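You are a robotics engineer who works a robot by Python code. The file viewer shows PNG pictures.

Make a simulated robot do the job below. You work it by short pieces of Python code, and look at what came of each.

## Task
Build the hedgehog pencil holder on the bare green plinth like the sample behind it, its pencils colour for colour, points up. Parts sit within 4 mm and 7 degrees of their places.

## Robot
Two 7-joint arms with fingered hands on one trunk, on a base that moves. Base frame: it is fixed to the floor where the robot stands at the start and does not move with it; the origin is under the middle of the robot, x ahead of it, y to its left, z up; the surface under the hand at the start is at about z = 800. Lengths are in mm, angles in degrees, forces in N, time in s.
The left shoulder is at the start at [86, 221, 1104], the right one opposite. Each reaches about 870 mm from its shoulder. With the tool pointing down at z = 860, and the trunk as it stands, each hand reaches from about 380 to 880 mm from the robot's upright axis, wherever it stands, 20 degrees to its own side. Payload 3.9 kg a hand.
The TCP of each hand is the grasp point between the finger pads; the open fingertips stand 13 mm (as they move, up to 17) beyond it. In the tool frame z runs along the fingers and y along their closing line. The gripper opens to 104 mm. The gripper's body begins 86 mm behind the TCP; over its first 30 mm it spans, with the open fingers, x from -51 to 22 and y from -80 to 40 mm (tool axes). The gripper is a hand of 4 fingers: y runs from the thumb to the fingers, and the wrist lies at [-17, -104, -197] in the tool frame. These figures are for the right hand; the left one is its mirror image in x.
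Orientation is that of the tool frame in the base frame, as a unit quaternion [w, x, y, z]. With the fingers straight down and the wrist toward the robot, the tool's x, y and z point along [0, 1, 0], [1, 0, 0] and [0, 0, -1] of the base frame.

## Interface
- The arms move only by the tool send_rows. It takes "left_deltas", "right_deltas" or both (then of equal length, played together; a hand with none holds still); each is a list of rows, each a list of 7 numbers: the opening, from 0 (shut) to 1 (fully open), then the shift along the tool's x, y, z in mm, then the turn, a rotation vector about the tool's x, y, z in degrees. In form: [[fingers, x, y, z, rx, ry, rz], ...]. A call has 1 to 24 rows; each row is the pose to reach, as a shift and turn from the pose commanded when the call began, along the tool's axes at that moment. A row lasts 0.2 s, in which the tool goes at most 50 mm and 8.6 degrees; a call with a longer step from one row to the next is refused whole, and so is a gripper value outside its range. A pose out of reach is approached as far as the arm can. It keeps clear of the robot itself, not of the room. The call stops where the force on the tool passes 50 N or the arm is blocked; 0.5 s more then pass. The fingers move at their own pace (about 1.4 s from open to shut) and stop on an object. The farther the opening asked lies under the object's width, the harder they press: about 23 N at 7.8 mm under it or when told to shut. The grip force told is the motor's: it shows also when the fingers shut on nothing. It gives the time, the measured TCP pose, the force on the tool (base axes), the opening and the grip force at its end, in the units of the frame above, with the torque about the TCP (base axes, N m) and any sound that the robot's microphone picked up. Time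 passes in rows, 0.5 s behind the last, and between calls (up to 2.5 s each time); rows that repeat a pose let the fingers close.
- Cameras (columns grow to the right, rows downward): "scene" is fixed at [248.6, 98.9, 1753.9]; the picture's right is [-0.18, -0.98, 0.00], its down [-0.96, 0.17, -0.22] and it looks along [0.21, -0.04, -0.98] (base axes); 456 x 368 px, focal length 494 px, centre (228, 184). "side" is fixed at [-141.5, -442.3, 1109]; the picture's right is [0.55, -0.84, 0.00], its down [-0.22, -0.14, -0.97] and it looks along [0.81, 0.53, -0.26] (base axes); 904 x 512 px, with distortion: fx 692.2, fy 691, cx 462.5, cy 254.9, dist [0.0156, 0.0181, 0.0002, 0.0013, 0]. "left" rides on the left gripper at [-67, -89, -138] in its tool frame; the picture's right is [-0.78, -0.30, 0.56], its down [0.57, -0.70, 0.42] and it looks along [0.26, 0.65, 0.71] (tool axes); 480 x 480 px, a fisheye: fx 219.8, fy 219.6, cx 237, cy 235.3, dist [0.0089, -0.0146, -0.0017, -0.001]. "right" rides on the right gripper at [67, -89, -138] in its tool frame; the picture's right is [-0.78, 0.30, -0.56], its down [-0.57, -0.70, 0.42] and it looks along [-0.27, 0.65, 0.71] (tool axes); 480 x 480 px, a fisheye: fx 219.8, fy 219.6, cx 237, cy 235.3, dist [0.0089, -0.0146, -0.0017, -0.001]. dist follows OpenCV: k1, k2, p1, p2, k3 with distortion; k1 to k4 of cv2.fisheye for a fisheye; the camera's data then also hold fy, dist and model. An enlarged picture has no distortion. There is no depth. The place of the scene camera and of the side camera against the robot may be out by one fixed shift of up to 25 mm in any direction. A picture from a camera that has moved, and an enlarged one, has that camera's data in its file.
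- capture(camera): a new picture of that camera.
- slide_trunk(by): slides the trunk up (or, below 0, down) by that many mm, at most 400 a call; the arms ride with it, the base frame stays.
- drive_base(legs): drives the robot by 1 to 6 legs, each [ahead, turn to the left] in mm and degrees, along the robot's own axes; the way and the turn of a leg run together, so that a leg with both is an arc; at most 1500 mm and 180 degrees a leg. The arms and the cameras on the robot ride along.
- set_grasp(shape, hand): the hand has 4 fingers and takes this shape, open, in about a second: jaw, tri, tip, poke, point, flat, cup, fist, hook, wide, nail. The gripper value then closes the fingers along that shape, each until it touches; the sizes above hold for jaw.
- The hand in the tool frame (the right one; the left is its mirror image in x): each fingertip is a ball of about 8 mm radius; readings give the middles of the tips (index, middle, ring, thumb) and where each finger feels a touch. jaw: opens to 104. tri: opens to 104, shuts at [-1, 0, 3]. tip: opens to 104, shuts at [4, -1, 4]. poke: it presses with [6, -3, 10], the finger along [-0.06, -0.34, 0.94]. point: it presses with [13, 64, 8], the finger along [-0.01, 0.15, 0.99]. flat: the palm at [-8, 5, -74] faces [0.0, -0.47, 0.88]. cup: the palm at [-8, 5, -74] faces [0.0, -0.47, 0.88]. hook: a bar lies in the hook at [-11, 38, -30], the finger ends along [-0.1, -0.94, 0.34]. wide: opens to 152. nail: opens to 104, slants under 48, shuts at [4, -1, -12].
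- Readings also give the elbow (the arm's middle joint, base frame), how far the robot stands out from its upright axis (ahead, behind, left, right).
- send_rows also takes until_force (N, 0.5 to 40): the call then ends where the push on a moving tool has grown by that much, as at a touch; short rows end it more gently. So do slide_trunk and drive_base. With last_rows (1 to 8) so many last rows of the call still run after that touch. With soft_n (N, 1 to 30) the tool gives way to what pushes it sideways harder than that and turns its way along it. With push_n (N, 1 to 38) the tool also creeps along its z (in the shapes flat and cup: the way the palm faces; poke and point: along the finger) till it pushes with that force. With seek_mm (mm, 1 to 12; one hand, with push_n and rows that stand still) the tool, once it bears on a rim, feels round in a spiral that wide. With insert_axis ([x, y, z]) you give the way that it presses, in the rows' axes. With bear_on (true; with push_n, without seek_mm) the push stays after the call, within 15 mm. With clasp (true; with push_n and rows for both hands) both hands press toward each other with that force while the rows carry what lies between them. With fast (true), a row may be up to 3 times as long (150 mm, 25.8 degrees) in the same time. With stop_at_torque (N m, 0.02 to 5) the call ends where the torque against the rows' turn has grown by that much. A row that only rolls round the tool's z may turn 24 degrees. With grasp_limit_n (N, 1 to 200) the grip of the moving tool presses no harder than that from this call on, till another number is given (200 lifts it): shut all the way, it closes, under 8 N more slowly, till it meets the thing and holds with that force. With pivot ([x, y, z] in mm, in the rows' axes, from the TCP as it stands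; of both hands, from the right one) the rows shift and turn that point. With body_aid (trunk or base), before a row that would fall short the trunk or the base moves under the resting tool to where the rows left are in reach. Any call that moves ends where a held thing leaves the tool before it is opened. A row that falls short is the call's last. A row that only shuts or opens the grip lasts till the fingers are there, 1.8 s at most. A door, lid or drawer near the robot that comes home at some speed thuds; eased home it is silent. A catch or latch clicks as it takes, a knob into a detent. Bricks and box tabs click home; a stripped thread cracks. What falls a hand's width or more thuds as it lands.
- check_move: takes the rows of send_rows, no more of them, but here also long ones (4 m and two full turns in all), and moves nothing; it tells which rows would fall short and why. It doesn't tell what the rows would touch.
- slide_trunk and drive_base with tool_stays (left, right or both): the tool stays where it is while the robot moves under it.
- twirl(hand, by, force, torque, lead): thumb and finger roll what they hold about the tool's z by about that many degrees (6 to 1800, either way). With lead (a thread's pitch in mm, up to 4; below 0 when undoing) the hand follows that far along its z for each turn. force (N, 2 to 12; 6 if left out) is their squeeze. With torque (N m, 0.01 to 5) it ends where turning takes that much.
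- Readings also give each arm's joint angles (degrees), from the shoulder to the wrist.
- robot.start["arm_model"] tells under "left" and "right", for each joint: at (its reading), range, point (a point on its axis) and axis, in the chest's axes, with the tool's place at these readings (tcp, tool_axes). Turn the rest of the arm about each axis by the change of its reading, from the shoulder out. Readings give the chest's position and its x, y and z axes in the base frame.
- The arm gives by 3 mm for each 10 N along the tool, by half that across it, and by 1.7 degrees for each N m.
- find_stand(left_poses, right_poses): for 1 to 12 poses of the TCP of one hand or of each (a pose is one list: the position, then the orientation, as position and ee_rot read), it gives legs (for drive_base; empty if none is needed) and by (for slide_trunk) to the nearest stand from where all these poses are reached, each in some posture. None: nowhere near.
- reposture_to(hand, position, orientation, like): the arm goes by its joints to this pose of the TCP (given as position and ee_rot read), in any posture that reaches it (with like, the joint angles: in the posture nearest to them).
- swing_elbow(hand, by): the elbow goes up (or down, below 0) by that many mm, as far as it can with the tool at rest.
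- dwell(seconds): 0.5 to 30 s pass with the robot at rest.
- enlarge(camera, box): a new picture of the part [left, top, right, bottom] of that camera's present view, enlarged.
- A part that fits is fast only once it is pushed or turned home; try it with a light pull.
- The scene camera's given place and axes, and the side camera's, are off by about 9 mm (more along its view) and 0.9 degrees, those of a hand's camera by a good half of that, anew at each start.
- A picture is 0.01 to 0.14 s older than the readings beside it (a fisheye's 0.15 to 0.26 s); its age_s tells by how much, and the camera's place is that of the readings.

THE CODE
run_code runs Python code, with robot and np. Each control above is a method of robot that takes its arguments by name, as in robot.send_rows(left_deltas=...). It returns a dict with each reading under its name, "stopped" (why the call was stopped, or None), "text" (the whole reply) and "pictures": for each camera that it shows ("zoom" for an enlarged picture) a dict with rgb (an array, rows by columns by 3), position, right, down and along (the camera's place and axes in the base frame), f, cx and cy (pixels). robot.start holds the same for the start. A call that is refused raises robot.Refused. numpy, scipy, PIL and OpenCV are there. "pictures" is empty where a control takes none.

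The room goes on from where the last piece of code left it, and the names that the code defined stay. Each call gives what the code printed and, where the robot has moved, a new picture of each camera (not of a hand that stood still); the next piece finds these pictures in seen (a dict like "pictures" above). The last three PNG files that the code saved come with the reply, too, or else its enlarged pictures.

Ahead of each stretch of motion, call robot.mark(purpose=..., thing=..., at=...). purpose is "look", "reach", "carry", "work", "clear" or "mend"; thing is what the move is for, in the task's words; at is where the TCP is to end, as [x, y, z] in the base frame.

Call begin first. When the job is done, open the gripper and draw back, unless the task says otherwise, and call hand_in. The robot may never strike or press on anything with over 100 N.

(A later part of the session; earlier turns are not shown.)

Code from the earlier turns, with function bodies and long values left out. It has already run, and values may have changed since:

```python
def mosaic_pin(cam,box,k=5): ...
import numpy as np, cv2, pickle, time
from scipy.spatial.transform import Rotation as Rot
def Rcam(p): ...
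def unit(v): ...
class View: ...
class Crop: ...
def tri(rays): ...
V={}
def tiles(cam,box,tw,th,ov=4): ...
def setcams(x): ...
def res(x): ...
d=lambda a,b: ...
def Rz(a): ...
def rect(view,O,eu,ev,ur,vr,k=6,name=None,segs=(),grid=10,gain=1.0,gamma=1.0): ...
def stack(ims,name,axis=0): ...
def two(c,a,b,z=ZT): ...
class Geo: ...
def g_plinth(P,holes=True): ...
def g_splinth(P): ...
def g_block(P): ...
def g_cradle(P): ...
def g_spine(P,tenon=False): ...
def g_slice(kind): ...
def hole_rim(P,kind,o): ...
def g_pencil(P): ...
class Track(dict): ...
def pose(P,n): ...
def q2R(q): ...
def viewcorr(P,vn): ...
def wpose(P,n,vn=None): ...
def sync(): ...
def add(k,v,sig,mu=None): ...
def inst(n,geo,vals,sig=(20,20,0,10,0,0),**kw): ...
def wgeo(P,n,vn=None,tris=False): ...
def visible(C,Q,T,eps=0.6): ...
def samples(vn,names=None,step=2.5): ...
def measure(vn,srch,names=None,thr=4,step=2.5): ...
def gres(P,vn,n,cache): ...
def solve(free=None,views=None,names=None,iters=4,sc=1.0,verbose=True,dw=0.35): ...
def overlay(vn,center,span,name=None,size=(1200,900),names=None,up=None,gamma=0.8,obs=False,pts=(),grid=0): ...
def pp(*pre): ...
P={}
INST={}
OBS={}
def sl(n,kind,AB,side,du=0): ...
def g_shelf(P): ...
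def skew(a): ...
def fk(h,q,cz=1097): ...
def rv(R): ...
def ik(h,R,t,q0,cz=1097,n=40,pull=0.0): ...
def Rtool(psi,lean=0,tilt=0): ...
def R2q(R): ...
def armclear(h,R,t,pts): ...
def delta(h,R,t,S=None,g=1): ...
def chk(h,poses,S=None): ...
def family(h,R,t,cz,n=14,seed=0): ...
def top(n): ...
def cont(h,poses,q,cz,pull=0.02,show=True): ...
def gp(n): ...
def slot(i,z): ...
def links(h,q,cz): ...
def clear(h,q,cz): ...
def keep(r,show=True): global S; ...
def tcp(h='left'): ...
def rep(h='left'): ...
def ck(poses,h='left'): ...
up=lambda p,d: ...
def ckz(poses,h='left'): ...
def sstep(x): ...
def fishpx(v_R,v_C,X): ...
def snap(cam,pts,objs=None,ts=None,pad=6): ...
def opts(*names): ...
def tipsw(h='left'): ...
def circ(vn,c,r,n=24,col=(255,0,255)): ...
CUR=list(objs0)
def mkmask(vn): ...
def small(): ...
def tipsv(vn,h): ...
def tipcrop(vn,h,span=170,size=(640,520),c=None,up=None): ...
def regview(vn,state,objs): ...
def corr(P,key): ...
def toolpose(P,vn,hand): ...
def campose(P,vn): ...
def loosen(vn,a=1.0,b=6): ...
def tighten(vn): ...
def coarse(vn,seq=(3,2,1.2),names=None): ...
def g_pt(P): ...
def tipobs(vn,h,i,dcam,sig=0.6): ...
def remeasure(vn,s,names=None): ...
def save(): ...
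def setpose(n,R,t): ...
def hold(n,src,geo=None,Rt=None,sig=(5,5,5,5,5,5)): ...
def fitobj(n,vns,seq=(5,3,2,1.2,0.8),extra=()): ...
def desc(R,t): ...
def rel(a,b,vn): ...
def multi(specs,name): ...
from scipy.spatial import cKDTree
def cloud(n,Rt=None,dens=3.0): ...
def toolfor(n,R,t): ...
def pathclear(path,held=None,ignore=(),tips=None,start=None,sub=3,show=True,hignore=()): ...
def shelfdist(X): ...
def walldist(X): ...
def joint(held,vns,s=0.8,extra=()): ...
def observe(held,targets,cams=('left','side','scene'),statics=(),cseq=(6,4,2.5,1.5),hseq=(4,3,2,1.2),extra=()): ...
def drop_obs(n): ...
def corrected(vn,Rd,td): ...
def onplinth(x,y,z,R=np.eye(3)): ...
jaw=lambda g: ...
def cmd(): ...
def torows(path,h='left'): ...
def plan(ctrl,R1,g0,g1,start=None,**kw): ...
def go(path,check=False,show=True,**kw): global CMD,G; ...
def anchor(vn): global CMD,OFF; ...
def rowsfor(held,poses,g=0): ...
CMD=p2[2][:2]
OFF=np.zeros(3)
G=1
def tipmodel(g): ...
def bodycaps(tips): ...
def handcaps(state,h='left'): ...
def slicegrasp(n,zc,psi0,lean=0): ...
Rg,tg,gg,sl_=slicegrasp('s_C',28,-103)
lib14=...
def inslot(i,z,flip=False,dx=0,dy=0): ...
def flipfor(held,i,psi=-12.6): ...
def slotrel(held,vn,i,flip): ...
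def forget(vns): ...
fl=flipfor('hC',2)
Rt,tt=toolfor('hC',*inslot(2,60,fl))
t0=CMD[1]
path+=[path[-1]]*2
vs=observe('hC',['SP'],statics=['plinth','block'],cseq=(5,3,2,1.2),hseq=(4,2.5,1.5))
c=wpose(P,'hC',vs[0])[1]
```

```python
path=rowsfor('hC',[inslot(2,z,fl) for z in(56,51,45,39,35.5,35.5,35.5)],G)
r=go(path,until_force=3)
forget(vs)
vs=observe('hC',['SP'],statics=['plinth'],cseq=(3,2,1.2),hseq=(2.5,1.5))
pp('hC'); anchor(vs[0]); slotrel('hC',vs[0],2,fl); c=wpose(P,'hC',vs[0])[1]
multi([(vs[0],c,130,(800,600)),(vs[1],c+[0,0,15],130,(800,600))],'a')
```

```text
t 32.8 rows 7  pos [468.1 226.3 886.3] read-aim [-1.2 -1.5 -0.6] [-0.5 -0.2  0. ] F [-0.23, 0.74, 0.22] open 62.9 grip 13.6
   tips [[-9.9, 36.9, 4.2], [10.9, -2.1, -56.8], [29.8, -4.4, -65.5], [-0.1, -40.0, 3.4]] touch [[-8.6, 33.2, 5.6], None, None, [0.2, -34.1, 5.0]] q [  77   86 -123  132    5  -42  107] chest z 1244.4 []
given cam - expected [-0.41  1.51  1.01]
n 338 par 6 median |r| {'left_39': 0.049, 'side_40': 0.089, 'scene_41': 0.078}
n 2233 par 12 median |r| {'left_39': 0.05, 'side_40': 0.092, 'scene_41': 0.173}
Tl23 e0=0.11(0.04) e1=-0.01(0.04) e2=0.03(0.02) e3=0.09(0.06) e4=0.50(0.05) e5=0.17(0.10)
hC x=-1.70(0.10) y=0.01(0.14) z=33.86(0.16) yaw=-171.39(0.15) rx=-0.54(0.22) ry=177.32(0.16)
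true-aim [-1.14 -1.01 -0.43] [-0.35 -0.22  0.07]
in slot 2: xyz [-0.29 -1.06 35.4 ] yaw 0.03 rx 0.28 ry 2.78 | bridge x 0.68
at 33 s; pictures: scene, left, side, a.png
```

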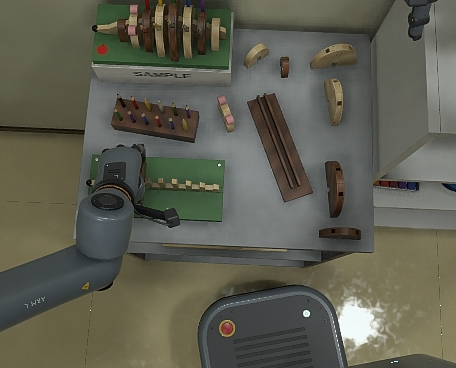

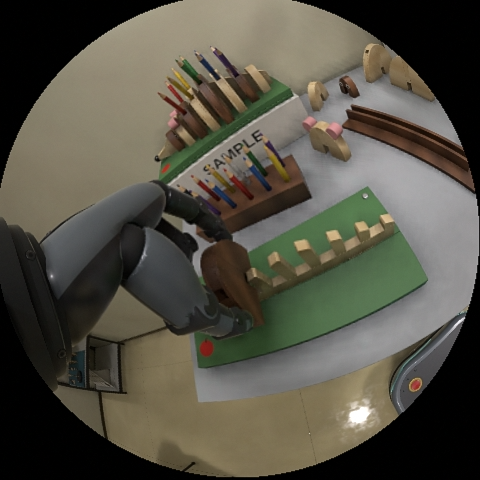

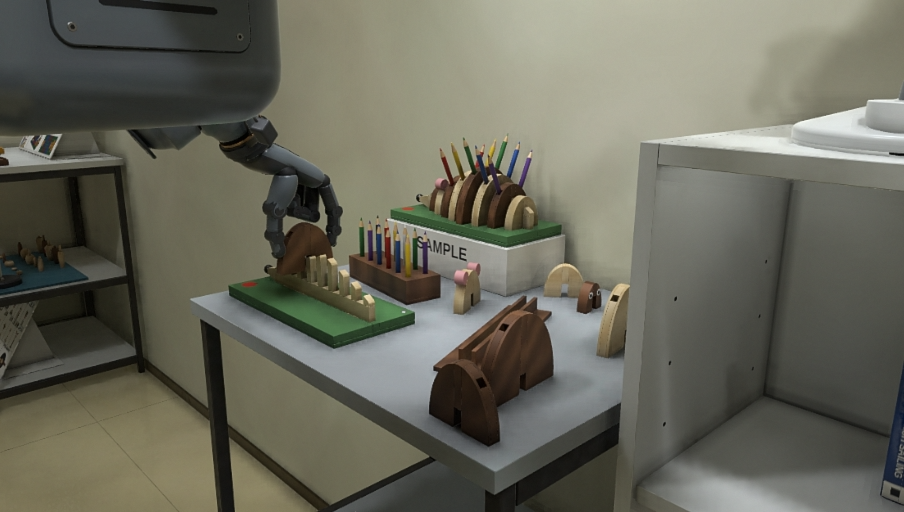

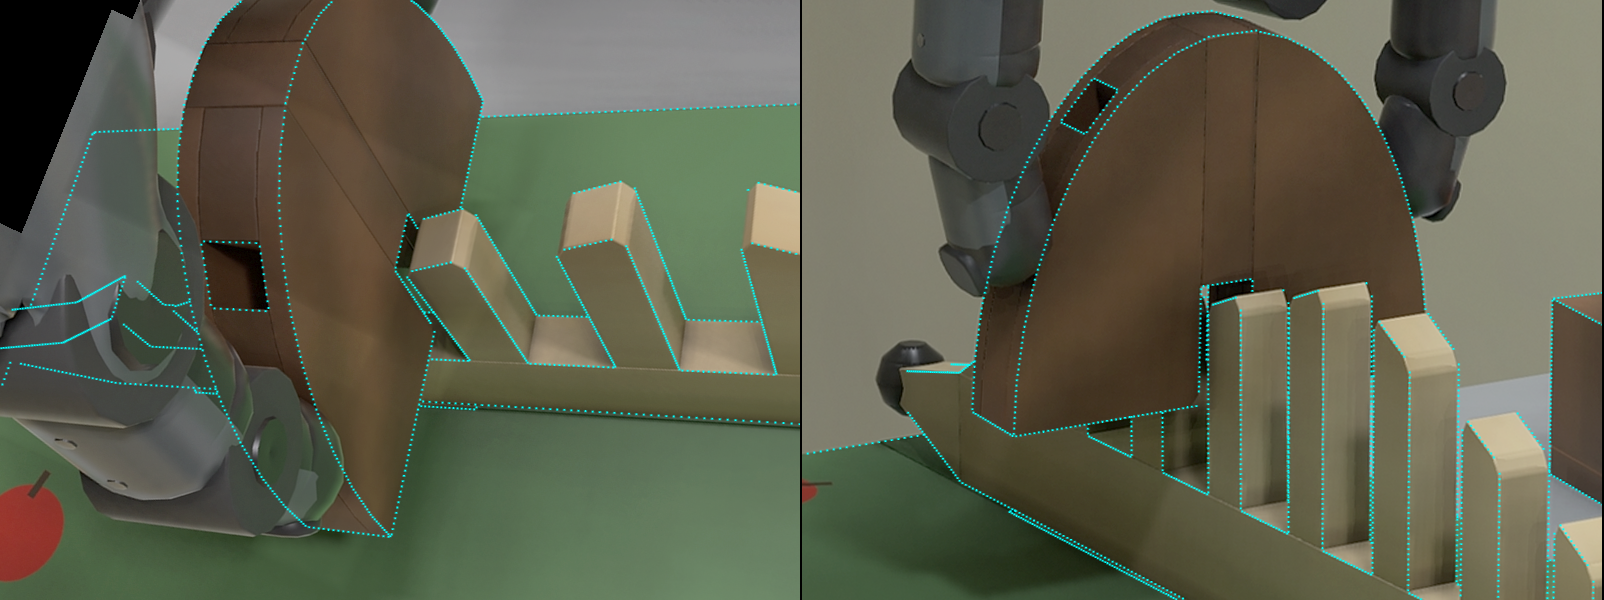

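```python
path=rowsfor('hC',[inslot(2,z,fl) for z in(34.8,32,28,24,20,16,11,6,2,-1,-3)],G)
r=go(path,until_force=5)
forget(vs)
vs=observe('hC',['SP'],statics=['plinth'],cseq=(3,2,1.2),hseq=(3,2,1.5))
pp('hC'); anchor(vs[0]); slotrel('hC',vs[0],2,fl); c=wpose(P,'hC',vs[0])[1]
multi([(vs[0],c,130,(800,600)),(vs[1],c+[0,0,15],130,(800,600))],'a')
```

```text
t 35.8 rows 11 STOP: stopped in row 11 (left hand): the force on the tool changed pos [469.7 228.  852.4] read-aim [0.  0.2 4.4] [ 0.2 -0.  -0. ] F [-0.2, 0.2, 2.1] open 62.6 grip 14.1
   tips [[-9.9, 36.9, 4.2], [10.9, -2.1, -56.8], [29.8, -4.4, -65.5], [-0.3, -39.7, 3.0]] touch [[-9.0, 33.3, 5.8], None, None, [0.0, -33.9, 4.8]] q [  73   83 -122  126    0  -38  113] chest z 1241.7 []
given cam - expected [-0.36 -0.56 -0.36]
n 325 par 6 median |r| {'left_42': 0.064, 'side_43': 0.111, 'scene_44': 0.017}
n 1972 par 12 median |r| {'left_42': 0.069, 'side_43': 0.148, 'scene_44': 0.303}
Tl25 e0=0.15(0.04) e1=0.19(0.04) e2=0.04(0.02) e3=-0.21(0.06) e4=-0.46(0.03) e5=-0.52(0.10)
hC x=-1.89(0.09) y=0.05(0.15) z=34.55(0.16) yaw=-171.44(0.14) rx=-0.29(0.22) ry=177.65(0.15)
true-aim [-0.2  -0.31 -0.7 ] [0.37 0.14 0.03]
in slot 2: xyz [ 0.37 -0.18  0.23] yaw 0.09 rx 0.04 ry 0.00 | bridge x 0.37
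at 36 s; pictures: scene, left, side, a.png
```

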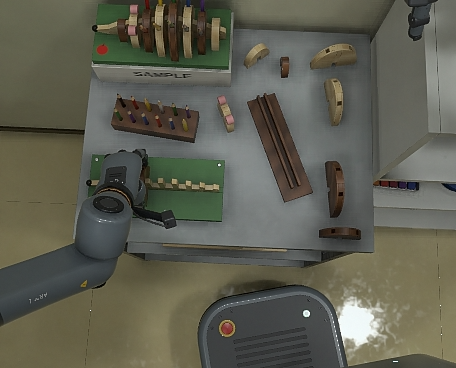

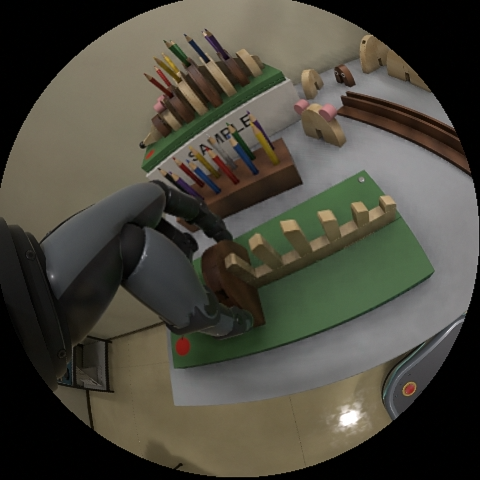

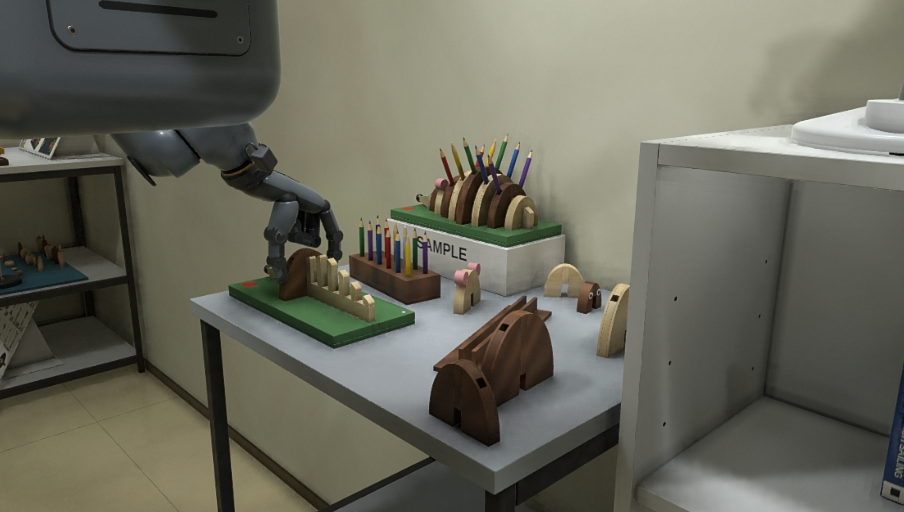

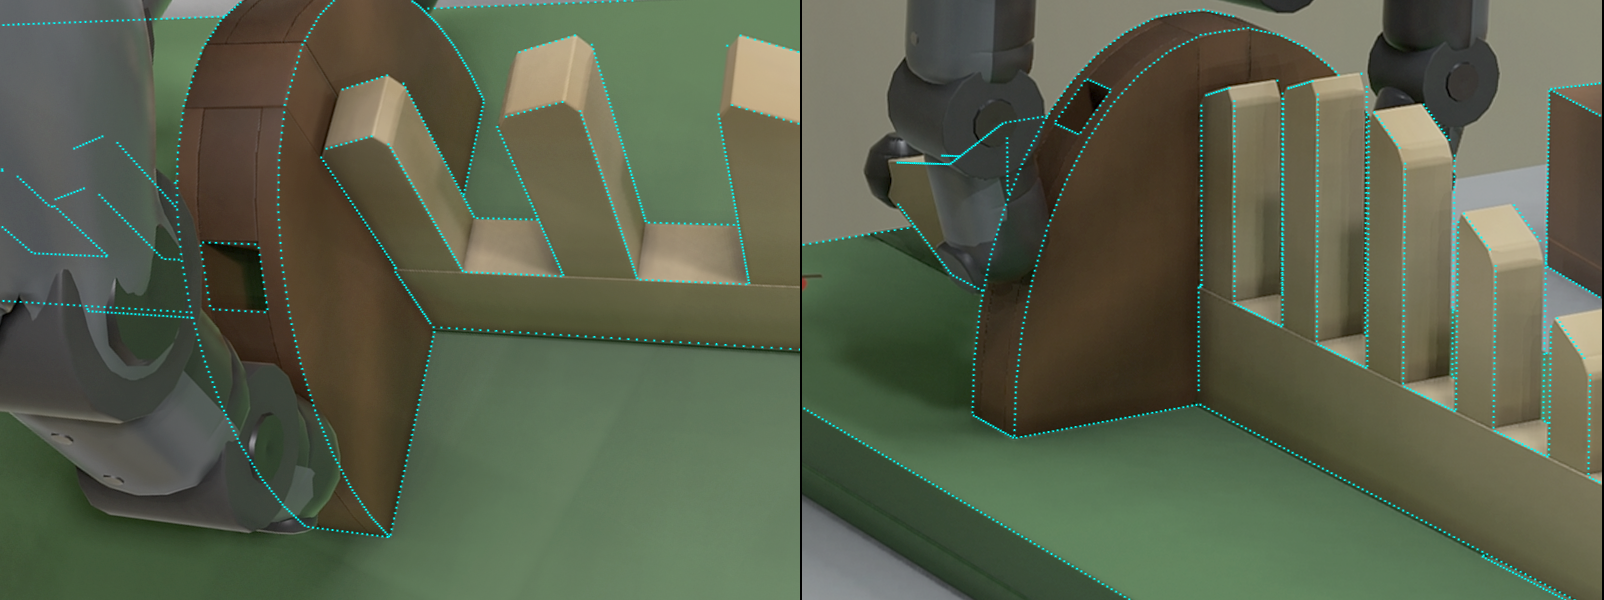

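```python
v9=snap('side',np.r_[opts('hC'),tipsw(),tipsw()+[0,0,45],tipsw()+[-25,0,20],tipsw()+[25,0,20]])
Rh,th=wpose(P,'hC',vs[0]); Rs_,ts_=inslot(2,0)
R,t=toolpose(P,vs[0],'left'); segs=[]
for a_,b_,r_,nm in bodycaps(S['left_fingertips'])[:12]:
    if nm[:5] in('index','thumb'): segs+=circ(v9,R@a_+t,r_)+circ(v9,R@b_+t,r_)
rect(V[v9],ts_,Rs_[:,1],[0,0,1],(-80,80),(-5,120),8,'a',segs=segs,gamma=0.6);
```

```text
at 36 s; pictures: a.png
```

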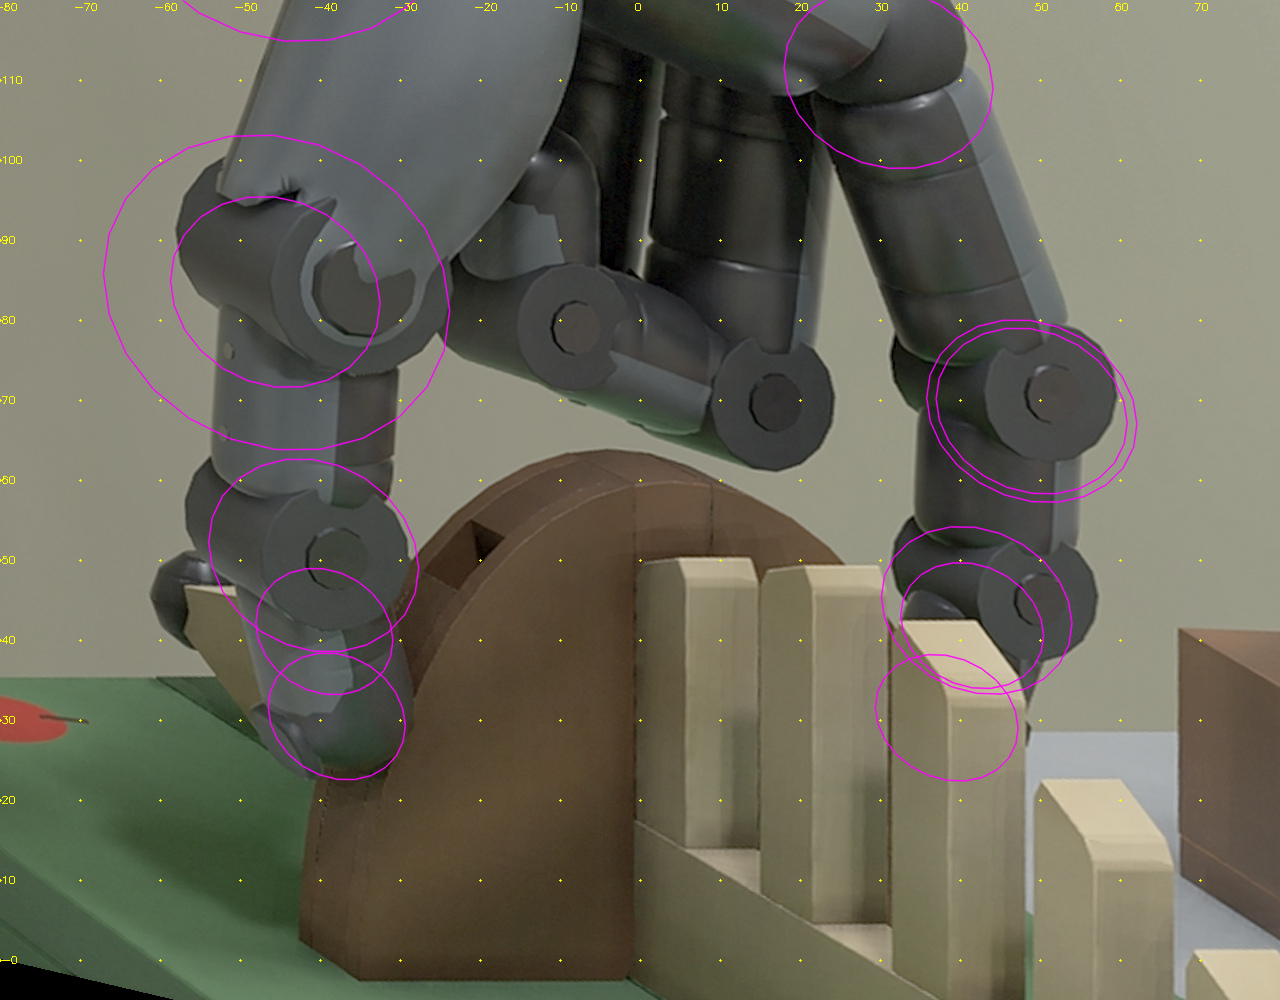

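```python
lib15=r'''
def tipmodel(g):
    h=(104*g+15)/2
    return np.array([[np.interp(h,[8,18,24,38,59],[-7.3,-8.2,-9.1,-10.3,-12.2]),h-0.9,np.interp(h,[8,38,59],[4,3.9,3.0])],[10.9,-2.1,-56.8],[29.8,-4.4,-65.5],[0,-h-0.9,np.interp(h,[8,39,60],[3,2.8,1.1])]])
def bodycaps(tips):
    tips=np.array(tips,float); A=np.array; ix=tips[0]; th=tips[3]
    dip=A([ix[0]-1,ix[1]*.75+16,-12.]); pip=A([ix[0]*.5-7,ix[1]*.4+32,-37.]); mcp=A([-13,32,-77.])
    ip=A([th[0],th[1]*.75-14.2,-19.]); mp=A([-1,th[1]*.3-30,-52.]); tb=A([-2,-40,-100.])
    caps=[(ix,ix*.6+dip*.4,7.5,'indextip'),(dip,pip,9.,'index'),(pip,mcp,10.,'indexbase'),(th,th*.6+ip*.4,8.,'thumbtip'),(ip,mp,10.,'thumb'),(mp,mp+A([0,0,-5.]),13.,'thumbMP'),(mp+A([0,0,-18.]),tb,19.,'thumbbase')]
    for i,x,z,nm in((1,11,-31,'middle'),(2,31,-38,'ring')):
        k=A([x,26.,z]); d=A([x,2.,z-11]); caps+=[(tips[i],d,8.,nm+'tip'),(d,k,9.,nm),(k,A([x,32,-77.]),10.,nm+'base')]
    caps+=[(A([-4,22,-88.]),A([0,-60,-150.]),18.,'palm'),(A([32,22,-88.]),A([22,-60,-150.]),18.,'palm'),(A([17,-65,-145.]),A([17,-104,-197.]),48.,'wrist'),(A([-82,-105,-155.]),A([-30,-75,-150.]),24.,'cam')]
    return caps
def settle_in(held,i,name,flip):
    CUR.remove(held); inst(name,INST[held]['geo'],[(i-3.5)*P['sp.p'],0,0,0,0,0],sig=(1,1,0.7,2,1,1),parent='SP',kind=INST[held]['kind']); CUR.append(name); PLACED[i]=name
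def armcheck(path):
    q=np.array(S['left_joint angles']); w=1e9
    for R,t,g in path:
        q,e,_=ik('left',R,t,q,S['chest position'][2],n=6,pull=0.01); w=min(w,min(clear('left',q,S['chest position'][2]).values()))
    return w
def placecheck(n,Rg,tg,gg,i,dg=0.12):
    R,t=wpose(P,n); inst('tmp_h',INST[n]['geo'],[0]*6,parent='left',kind=INST[n]['kind']); setpose('tmp_h',Rg.T@R,Rg.T@(t-tg)); fl=flipfor('tmp_h',i)
    pa=rowsfor('tmp_h',[inslot(i,z,fl) for z in(60,30,0)],gg); pa+=[pa[-1][:2]+(gg+dg,)]
    print('place',end=' '); pathclear(pa[1:],tips=tipmodel,start=pa[0][:2],ignore=(n,),g0=gg)
'''
open('lib15.py','w').write(lib15); exec(lib15)
src=open('lib10.py').read(); i0=src.index('def pathclear'); i1=src.index('def bodycaps')
exec(src[i0:i1].replace('hignore=()):','hignore=(),g0=None):').replace('(start or tcp())+(G,)','tuple(start or CMD)+(G if g0 is None else g0,)'))
PLACED={}; settle_in('hC',2,'H2',fl); forget([v9])
P['cradle.yaw']+=1.6
Rg,tg,gg,sl_=slicegrasp('s_ears',18,10,lean=-8); print(desc(Rg,tg),gg,sl_)
R0,t0=CMD; go_=0.76
p1=[(R0,t0,go_)]
p2=plan([t0+[0,0,50],t0+[20,-40,90],tg+[-15,25,115],tg+[0,0,60],tg],Rg,go_,gg+0.15,rs=(0.15,0.75),gs=(0.3,0.7),vmax=38)
pathclear(p2[:4],tips=tipmodel,g0=go_); pathclear(p2[4:],tips=tipmodel,start=p2[3][:2],g0=go_); pathclear([(Rg,tg,gg+0.03)],tips=tipmodel,start=(Rg,tg),g0=gg+.15)
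placecheck('s_ears',Rg,tg,gg,1); print(len(p2),armcheck(p2))
```

```text
xyz [584.52  50.99 823.48] yaw -70.95 rx -0.27 ry 171.96 0.5319090208939052 12.480276747742561
clearance: indextip-H2 7.0 (row 0), indextip-p04 34.5 (row 3), thumbtip-SP 36.8 (row 2), indextip-table 45.2 (row 0), indextip-p03 46.9 (row 2), ringbase-p02 87.0 (row 3)
clearance: palm-p15 3.1 (row 6), indextip-s_ears 5.5 (row 5), thumbtip-table 11.7 (row 6), ringbase-block 11.8 (row 6), indexbase-splinth 16.8 (row 6), indextip-p04 32.0 (row 0)
clearance: thumbtip-s_ears 0.3 (row 0), palm-p15 3.1 (row 0), thumbtip-table 11.4 (row 0), ringbase-block 11.8 (row 0), palm-p05 36.7 (row 0), indexbase-wall 150.5 (row 0)
place clearance: thumbtip-H2 9.7 (row 2), middle-SP 12.3 (row 1), thumbtip-table 27.1 (row 1), indexbase-wall 296.0 (row 2), cam-shelf 415.9 (row 0)
11 196
at 36 s; pictures: none, as the robot has not moved
```

```python
for lean in(-4,0,4):
    for zc in(18,22):
        Rg,tg,gg,sl_=slicegrasp('s_ears',zc,10,lean=lean); print(lean,zc,end=' ')
        pathclear([(Rg,tg,gg+0.03)],tips=tipmodel,start=(Rg,tg),g0=gg+.15,ignore=('s_ears',))
        X=cloud('s_ears',dens=1.5); tr=cKDTree(X); print('    ',{nm:round(float(tr.query((a+(b-a)*np.linspace(0,1,12)[:,None])@Rg.T+tg)[0].min()-r_),1) for a,b,r_,nm in bodycaps(tipmodel(gg))[:10]})
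```

```text
-4 18 clearance: palm-p15 10.0 (row 0), thumbtip-table 11.4 (row 0), ringbase-block 15.3 (row 0), indexbase-splinth 16.3 (row 0), thumbtip-cradle 42.1 (row 0), palm-p05 44.4 (row 0)
     {'indextip': -0.7, 'index': 5.5, 'indexbase': 9.9, 'thumbtip': -1.2, 'thumb': 1.1, 'thumbMP': 11.9, 'thumbbase': 21.6, 'middletip': 9.5, 'middle': 5.4, 'middlebase': 5.1}
-4 22 clearance: palm-p15 12.4 (row 0), thumbtip-table 15.7 (row 0), indexbase-splinth 16.8 (row 0), middlebase-block 25.6 (row 0), thumbtip-cradle 43.7 (row 0), palm-p05 47.4 (row 0)
     {'indextip': -0.8, 'index': 4.1, 'indexbase': 11.8, 'thumbtip': -1.3, 'thumb': 0.4, 'thumbMP': 15.3, 'thumbbase': 25.5, 'middletip': 12.8, 'middle': 6.1, 'middlebase': 5.2}
0 18 clearance: thumbtip-table 11.3 (row 0), indexbase-splinth 15.2 (row 0), palm-p15 17.0 (row 0), middlebase-block 25.7 (row 0), thumbtip-cradle 42.0 (row 0), thumb-plinth 55.4 (row 0)
     {'indextip': -0.7, 'index': 5.5, 'indexbase': 10.0, 'thumbtip': -1.2, 'thumb': 1.1, 'thumbMP': 11.9, 'thumbbase': 21.6, 'middletip': 8.5, 'middle': 3.0, 'middlebase': 2.7}
0 22 clearance: indexbase-splinth 15.6 (row 0), thumbtip-table 15.7 (row 0), ringbase-p15 18.5 (row 0), middlebase-block 28.3 (row 0), thumbtip-cradle 43.6 (row 0), thumb-plinth 55.5 (row 0)
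     {'indextip': -0.8, 'index': 4.1, 'indexbase': 11.9, 'thumbtip': -1.3, 'thumb': 0.4, 'thumbMP': 15.3, 'thumbbase': 25.5, 'middletip': 12.2, 'middle': 4.0, 'middlebase': 3.2}
4 18 clearance: thumbtip-table 11.3 (row 0), indexbase-splinth 14.1 (row 0), ringbase-p15 21.7 (row 0), middlebase-block 28.5 (row 0), thumbtip-cradle 42.0 (row 0), palm-p05 70.0 (row 0)
     {'indextip': -0.7, 'index': 5.5, 'indexbase': 9.9, 'thumbtip': -1.2, 'thumb': 1.0, 'thumbMP': 11.6, 'thumbbase': 21.3, 'middletip': 7.8, 'middle': 0.7, 'middlebase': 0.3}
4 22 clearance: indexbase-splinth 14.5 (row 0), thumbtip-table 15.6 (row 0), ringbase-p15 21.7 (row 0), middlebase-block 31.0 (row 0), thumbtip-cradle 43.6 (row 0), palm-p05 72.8 (row 0)
     {'indextip': -0.8, 'index': 4.1, 'indexbase': 11.8, 'thumbtip': -1.3, 'thumb': 0.4, 'thumbMP': 14.9, 'thumbbase': 25.2, 'middletip': 11.9, 'middle': 2.1, 'middlebase': 1.2}
at 36 s; pictures: none, as the robot has not moved
```

```python
def leave(thing,nxt,Rg,tg,g_rel,g_pre,ctrl,rs=(0.15,0.75),gs=(0.3,0.7),dry=False,vmax=38,nclear=3,hold_=1):
    R0,t0=CMD; p2=plan(ctrl,Rg,g_rel,g_pre,rs=rs,gs=gs,vmax=vmax)
    pathclear(p2[:4],tips=tipmodel,g0=g_rel); pathclear(p2[4:],tips=tipmodel,start=p2[3][:2],g0=p2[3][2]); print('rows',len(p2),'arm-shelf',armcheck(p2))
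    if dry: return p2
    full=[(R0,t0,g_rel)]+p2+[p2[-1]]*hold_
    c=robot.check_move(left_deltas=torows(full))
    if not c['text'].startswith('every row'): print('NOT SENT',c['text']); return None
    robot.mark(purpose='clear',thing=thing,at=[float(x) for x in p2[nclear-1][1]])
    r=go(full[:nclear+1],show=False)
    if r['stopped']: print(r['text']); return r
    robot.mark(purpose='reach',thing=nxt,at=[float(x) for x in tg])
    return go(full[nclear+1:])
Rg,tg,gg,sl_=slicegrasp('s_ears',18,10,lean=-2); t0=CMD[1]
r=leave('brown slice','slice with the ears',Rg,tg,0.76,gg+0.15,[t0+[0,0,50],t0+[20,-40,90],tg+[-15,15,115],tg+[0,0,70],tg+[0,0,30]],hold_=2)
forget(vs); vs=observe(None,['s_ears'],statics=['block','s_tail','s_face','splinth'],cseq=(5,3,2,1.2)); anchor(vs[0])
multi([(vs[0],tg,170,(800,600)),(vs[1],tg+[0,0,35],150,(800,600))],'a')
```

```text
clearance: indextip-H2 7.1 (row 0), indextip-p04 33.6 (row 3), thumbtip-SP 36.2 (row 2), indextip-table 45.4 (row 0), indextip-p03 45.8 (row 2), ringbase-p02 96.6 (row 3)
clearance: thumbtip-s_ears 5.5 (row 5), index-splinth 16.6 (row 5), ringbase-p15 17.5 (row 5), indextip-p05 31.9 (row 0), indextip-p04 32.1 (row 0), thumbtip-table 41.6 (row 5)
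rows 10 arm-shelf 181
t 39.9 rows 9  pos [581.8  53.  853.6] read-aim [-2.8  2.3 -0.4] [-0.6 -0.2 -0.1] F [0.1, -0.53, 0.08] open 73.7 grip 0.1
   tips [[-10.9, 42.3, 4.8], [10.8, -4.2, -46.1], [29.7, -7.4, -53.7], [0.2, -43.7, 2.9]] touch None q [  82   40 -112  102   36  -64  126] chest z 1244.3 []
given cam - expected [ 1.01  0.04 -0.62]
n 1747 par 6 median |r| {'left_46': 0.056, 'side_47': 0.065, 'scene_48': 0.059}
Tl27 e0=0.18(0.02) e1=0.19(0.04) e2=-0.00(0.03) e3=1.45(0.05) e4=-0.31(0.06) e5=-0.63(0.09)
true-aim [-1.33  2.   -1.08] [-0.42  0.04 -0.14]
at 40 s; pictures: scene, left, side, a.png
```

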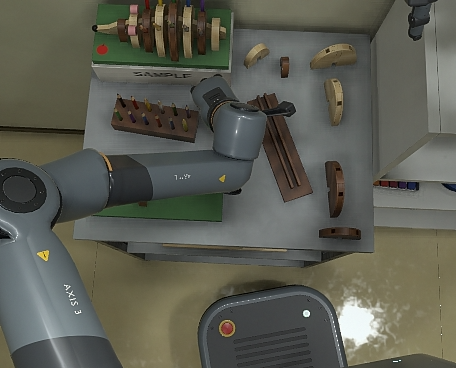

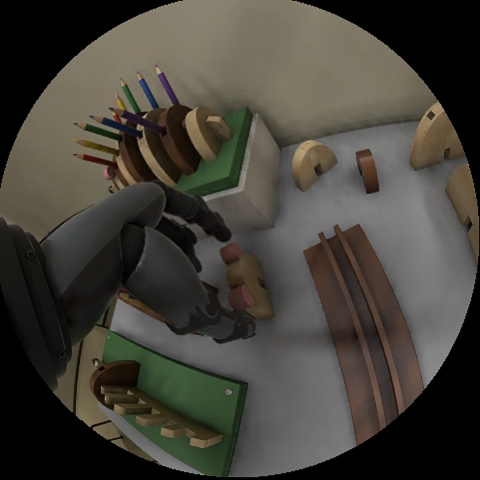

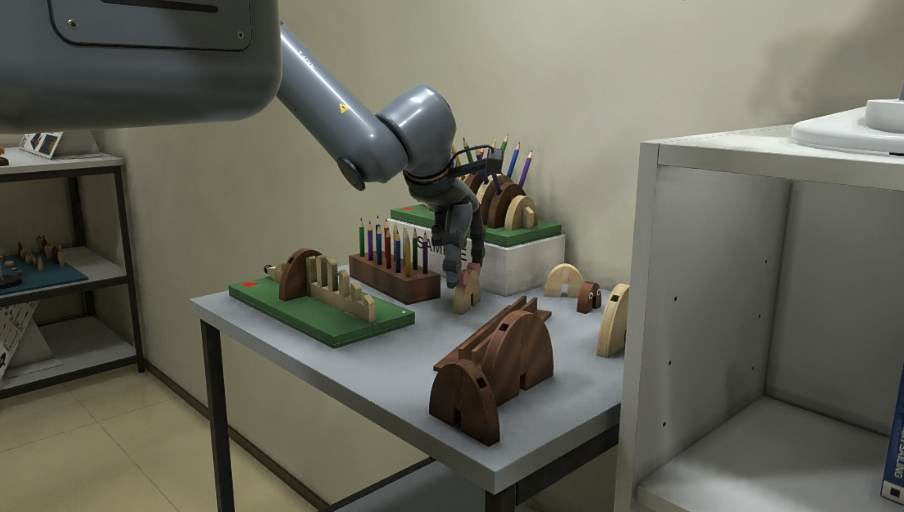

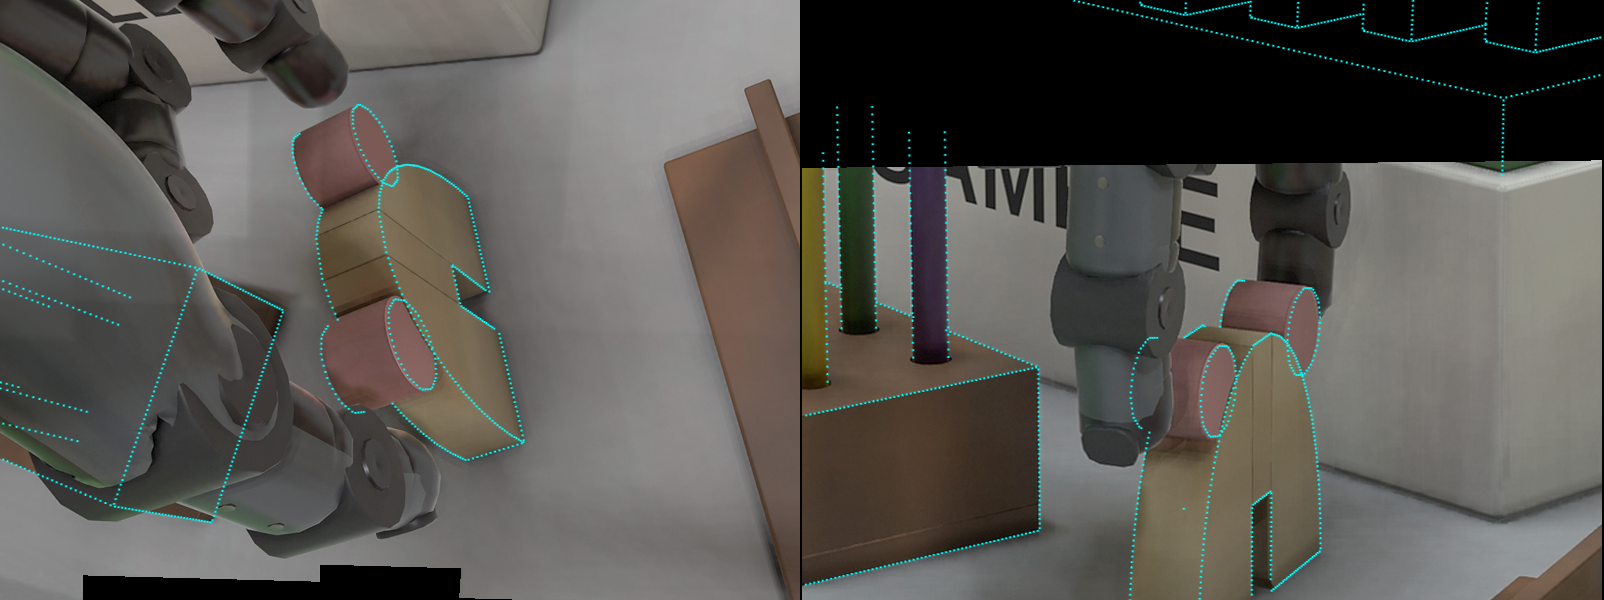

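```python
def pinch(Rg,tg,gg,pre=0.1,force=14,via=None):
    path=plan((via or [])+[tg],Rg,G,gg+pre,rs=(0,0.6),vmax=20)
    path+=[(Rg,tg,gg+pre-0.03),(Rg,tg,max(0,gg-0.14))]
    return go(path,grasp_limit_n=force)
r=pinch(Rg,tg,gg,pre=0.13)
hold('hE','s_ears'); forget(vs)
vs=observe('hE',[],cams=('left','side'),statics=['s_tail','s_face','splinth','plinth'],cseq=(3,2,1.2),hseq=(3,2,1.2))
pp('hE'); print(desc(*wpose(P,'hE',vs[0]))); anchor(vs[0]); c=wpose(P,'hE',vs[0])[1]+[0,0,30]
multi([(vs[0],c,130,(800,600)),(vs[1],c,110,(700,600))],'a')
```

```text
t 42.3 rows 6  pos [585.4  50.4 826.5] read-aim [ 0.8 -0.3  2.5] [-0.  -0.1 -0.1] F [0.06, 0.38, 0.1] open 51.3 grip 13.7
   tips [[-9.1, 29.9, 4.4], [10.5, -3.1, -47.5], [30.2, -6.7, -55.5], [1.2, -38.3, 3.1]] touch [[-9.1, 24.5, 5.7], None, None, [-0.2, -31.0, 5.3]] q [  79   37 -112   97   34  -63  127] chest z 1244.3 []
given cam - expected [-0.73 -1.46 -1.16]
n 389 par 6 median |r| {'left_49': 0.177, 'side_50': 0.299}
n 2361 par 12 median |r| {'left_49': 0.075, 'side_50': 0.076}
Tl29 e0=0.03(0.02) e1=-0.01(0.02) e2=-0.08(0.01) e3=0.73(0.04) e4=-1.08(0.03) e5=-1.06(0.04)
hE x=-1.06(0.12) y=1.23(0.25) z=25.73(0.19) yaw=9.06(0.17) rx=1.50(0.25) ry=-178.26(0.16)
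xyz [588.26  47.91 799.79] yaw -80.28 rx -0.44 ry -0.27
true-aim [ 1.56 -1.37  1.4 ] [ 0.   -0.15 -0.21]
at 42 s; pictures: scene, left, side, a.png
```

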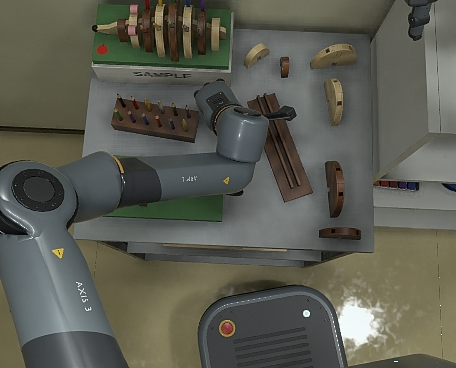

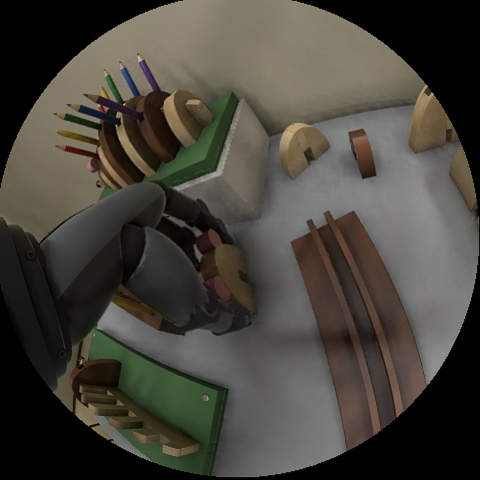

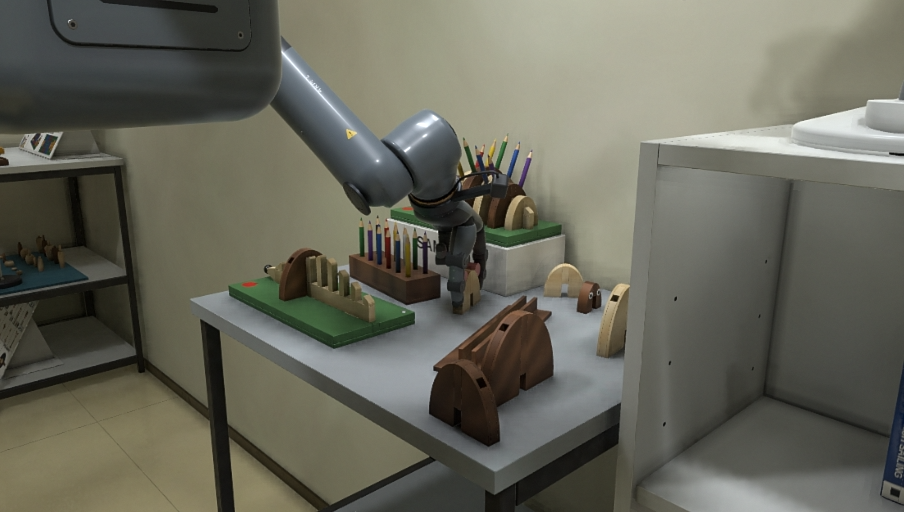

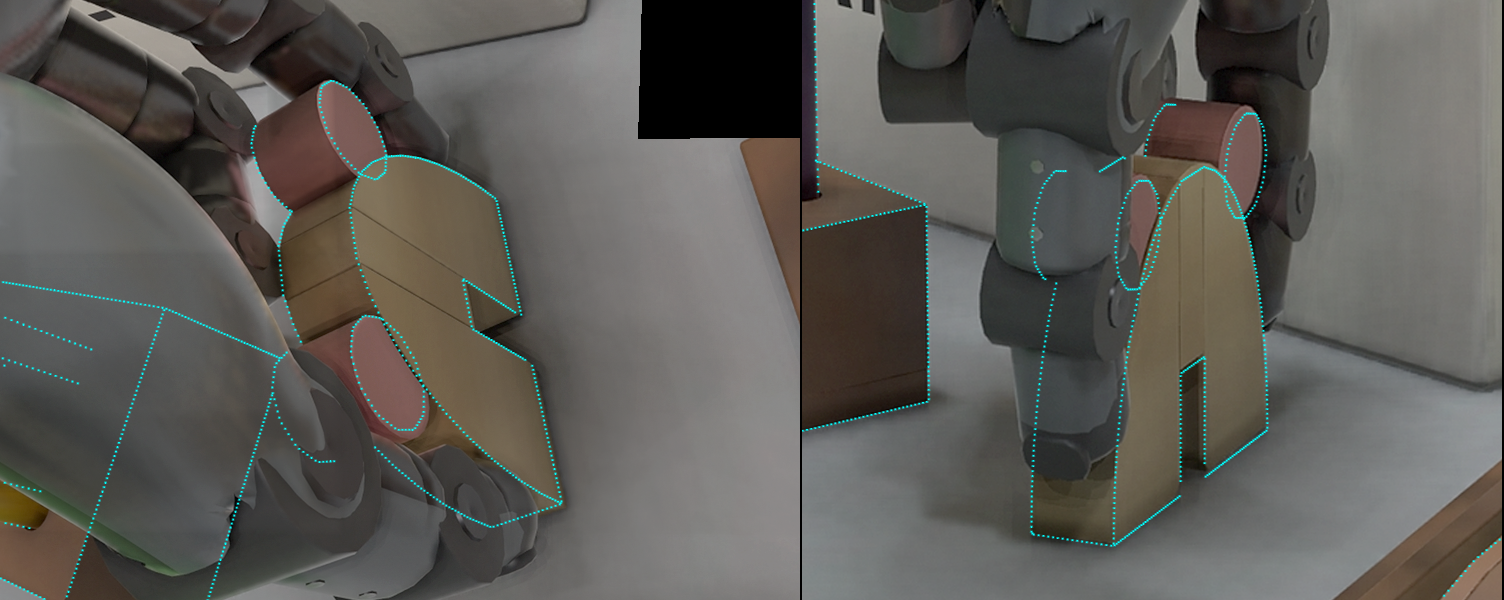

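```python
lib16=r'''
def anchor(vn,gain=0.3,zgain=None):
    global CMD,OFF
    R,t=toolpose(P,vn,'left'); e=t-CMD[1]; w=rv(R@CMD[0].T); print('true-aim',np.round(e,2),np.round(np.degrees(w),2))
    CMD=(Rot.from_rotvec(w*gain).as_matrix()@CMD[0],CMD[1]+e*np.array([gain,gain,gain if zgain is None else zgain])); OFF=np.zeros(3)
def centre_by_touch(held):
    T=S['left_touch']; m=(np.array(T[0])+np.array(T[3]))/2; R,t=pose(P,held); setpose(held,R,t+R[:,1]*((m-t)@R[:,1]))
def carry(held,i,z,ctrl,thing,rs=(0.1,0.85),dry=False,vmax=38):
    global fl,vs
    fl=flipfor(held,i); Rt,tt=toolfor(held,*inslot(i,z,fl))
    path=plan(ctrl(CMD[1],tt),Rt,G,G,rs=rs,vmax=vmax); pathclear(path[:2],held); pathclear(path[2:],held,start=path[1][:2]); print('rows',len(path),'arm-shelf',armcheck(path))
    if dry: return path
    path+=[path[-1]]*2
    robot.mark(purpose='carry',thing=thing,at=[float(x) for x in toolfor(held,*inslot(i,0,fl))[1]])
    r=go(path,check=True)
    if r is None: return
    look(held,i,(5,3,2,1.2),(4,3,2,1.2))
def look(held,i,cseq=(3,2,1.2),hseq=(2.5,1.5),zgain=None,gain=0.3):
    global vs
    forget(vs); vs=observe(held,['SP'],statics=['plinth','block'] if cseq[0]>3 else ['plinth'],cseq=cseq,hseq=hseq)
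    pp(held); anchor(vs[0],gain,zgain); slotrel(held,vs[0],i,fl); c=wpose(P,held,vs[0])[1]
    multi([(vs[0],c,150,(800,560)),(vs[1],c+[0,0,20],150,(800,560))],'a')
'''
open('lib16.py','w').write(lib16); exec(lib16)
R0,t0=toolpose(P,vs[0],'left'); R,t=wpose(P,'s_ears'); setpose('hE',R0.T@R,R0.T@(t-t0)); centre_by_touch('hE'); pp('hE')
carry('hE',1,54,lambda a,b:[a+[0,0,60],a+[-40,10,125],b+[10,-70,75],b+[0,-10,50],b],'slice with the ears',rs=(0.2,0.8),dry=True);
```

```text
hE x=-2.30(0.12) y=-3.25(0.25) z=24.02(0.19) yaw=7.92(0.17) rx=1.01(0.25) ry=-177.97(0.16)
clearance: ringbase-p15 17.9 (row 1), indexbase-splinth 18.0 (row 0), thumbtip-table 18.0 (row 0), middlebase-block 30.1 (row 0), thumbtip-cradle 44.9 (row 0), thumb-plinth 58.0 (row 0)
clearance: HELD-SP 8.7 (row 8), HELD-H2 9.1 (row 8), ringbase-p15 28.6 (row 0), HELD-p05 38.5 (row 3), index-splinth 39.5 (row 0), HELD-block 45.7 (row 0)
rows 11 arm-shelf 180
at 42 s; pictures: none, as the robot has not moved
```

```python
carry('hE',1,53,lambda a,b:[a+[0,0,60],a+[-40,10,125],b+[10,-70,80],b+[0,-5,50],b],'slice with the ears',rs=(0.2,0.8))
```

```text
clearance: thumbtip-table 17.5 (row 0), ringbase-p15 18.0 (row 1), indexbase-splinth 18.0 (row 0), middlebase-block 29.8 (row 0), thumbtip-cradle 44.7 (row 0), thumb-plinth 57.7 (row 0)
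clearance: HELD-SP 7.8 (row 9), HELD-H2 9.9 (row 9), ringbase-p15 25.8 (row 0), index-splinth 36.5 (row 0), HELD-p05 39.1 (row 3), HELD-block 43.9 (row 0)
rows 12 arm-shelf 180
t 45.2 rows 14  pos [478.5 252.5 895.1] read-aim [0.3 0.6 0.9] [0.2 0.3 0.5] F [0.2, -0.2, -0.03] open 48.6 grip 13.8
   tips [[-8.6, 29.1, 3.5], [11.2, -1.8, -57.0], [29.8, -3.7, -64.0], [0.3, -36.5, 3.3]] touch [[-9.2, 25.4, 5.1], None, None, [-1.0, -30.7, 4.1]] q [  77   91 -121  130    8  -35  102] chest z 1244.3 []
given cam - expected [-1.45 -0.24 -1.39]
n 392 par 6 median |r| {'left_51': 0.203, 'side_52': 0.19, 'scene_53': 0.341}
n 3033 par 12 median |r| {'left_51': 0.102, 'side_52': 0.114, 'scene_53': 0.289}
Tl31 e0=0.06(0.03) e1=0.13(0.03) e2=-0.12(0.02) e3=-0.62(0.05) e4=-0.46(0.04) e5=-0.55(0.09)
hE x=-1.73(0.10) y=-2.91(0.15) z=24.05(0.14) yaw=9.10(0.19) rx=1.15(0.21) ry=-178.43(0.17)
true-aim [-0.32  0.12  0.38] [0.3  0.44 0.38]
in slot 1: xyz [-0.72 -0.26 53.34] yaw -0.80 rx -0.59 ry -0.24 | bridge x -0.81
at 45 s; pictures: scene, left, side, a.png
```

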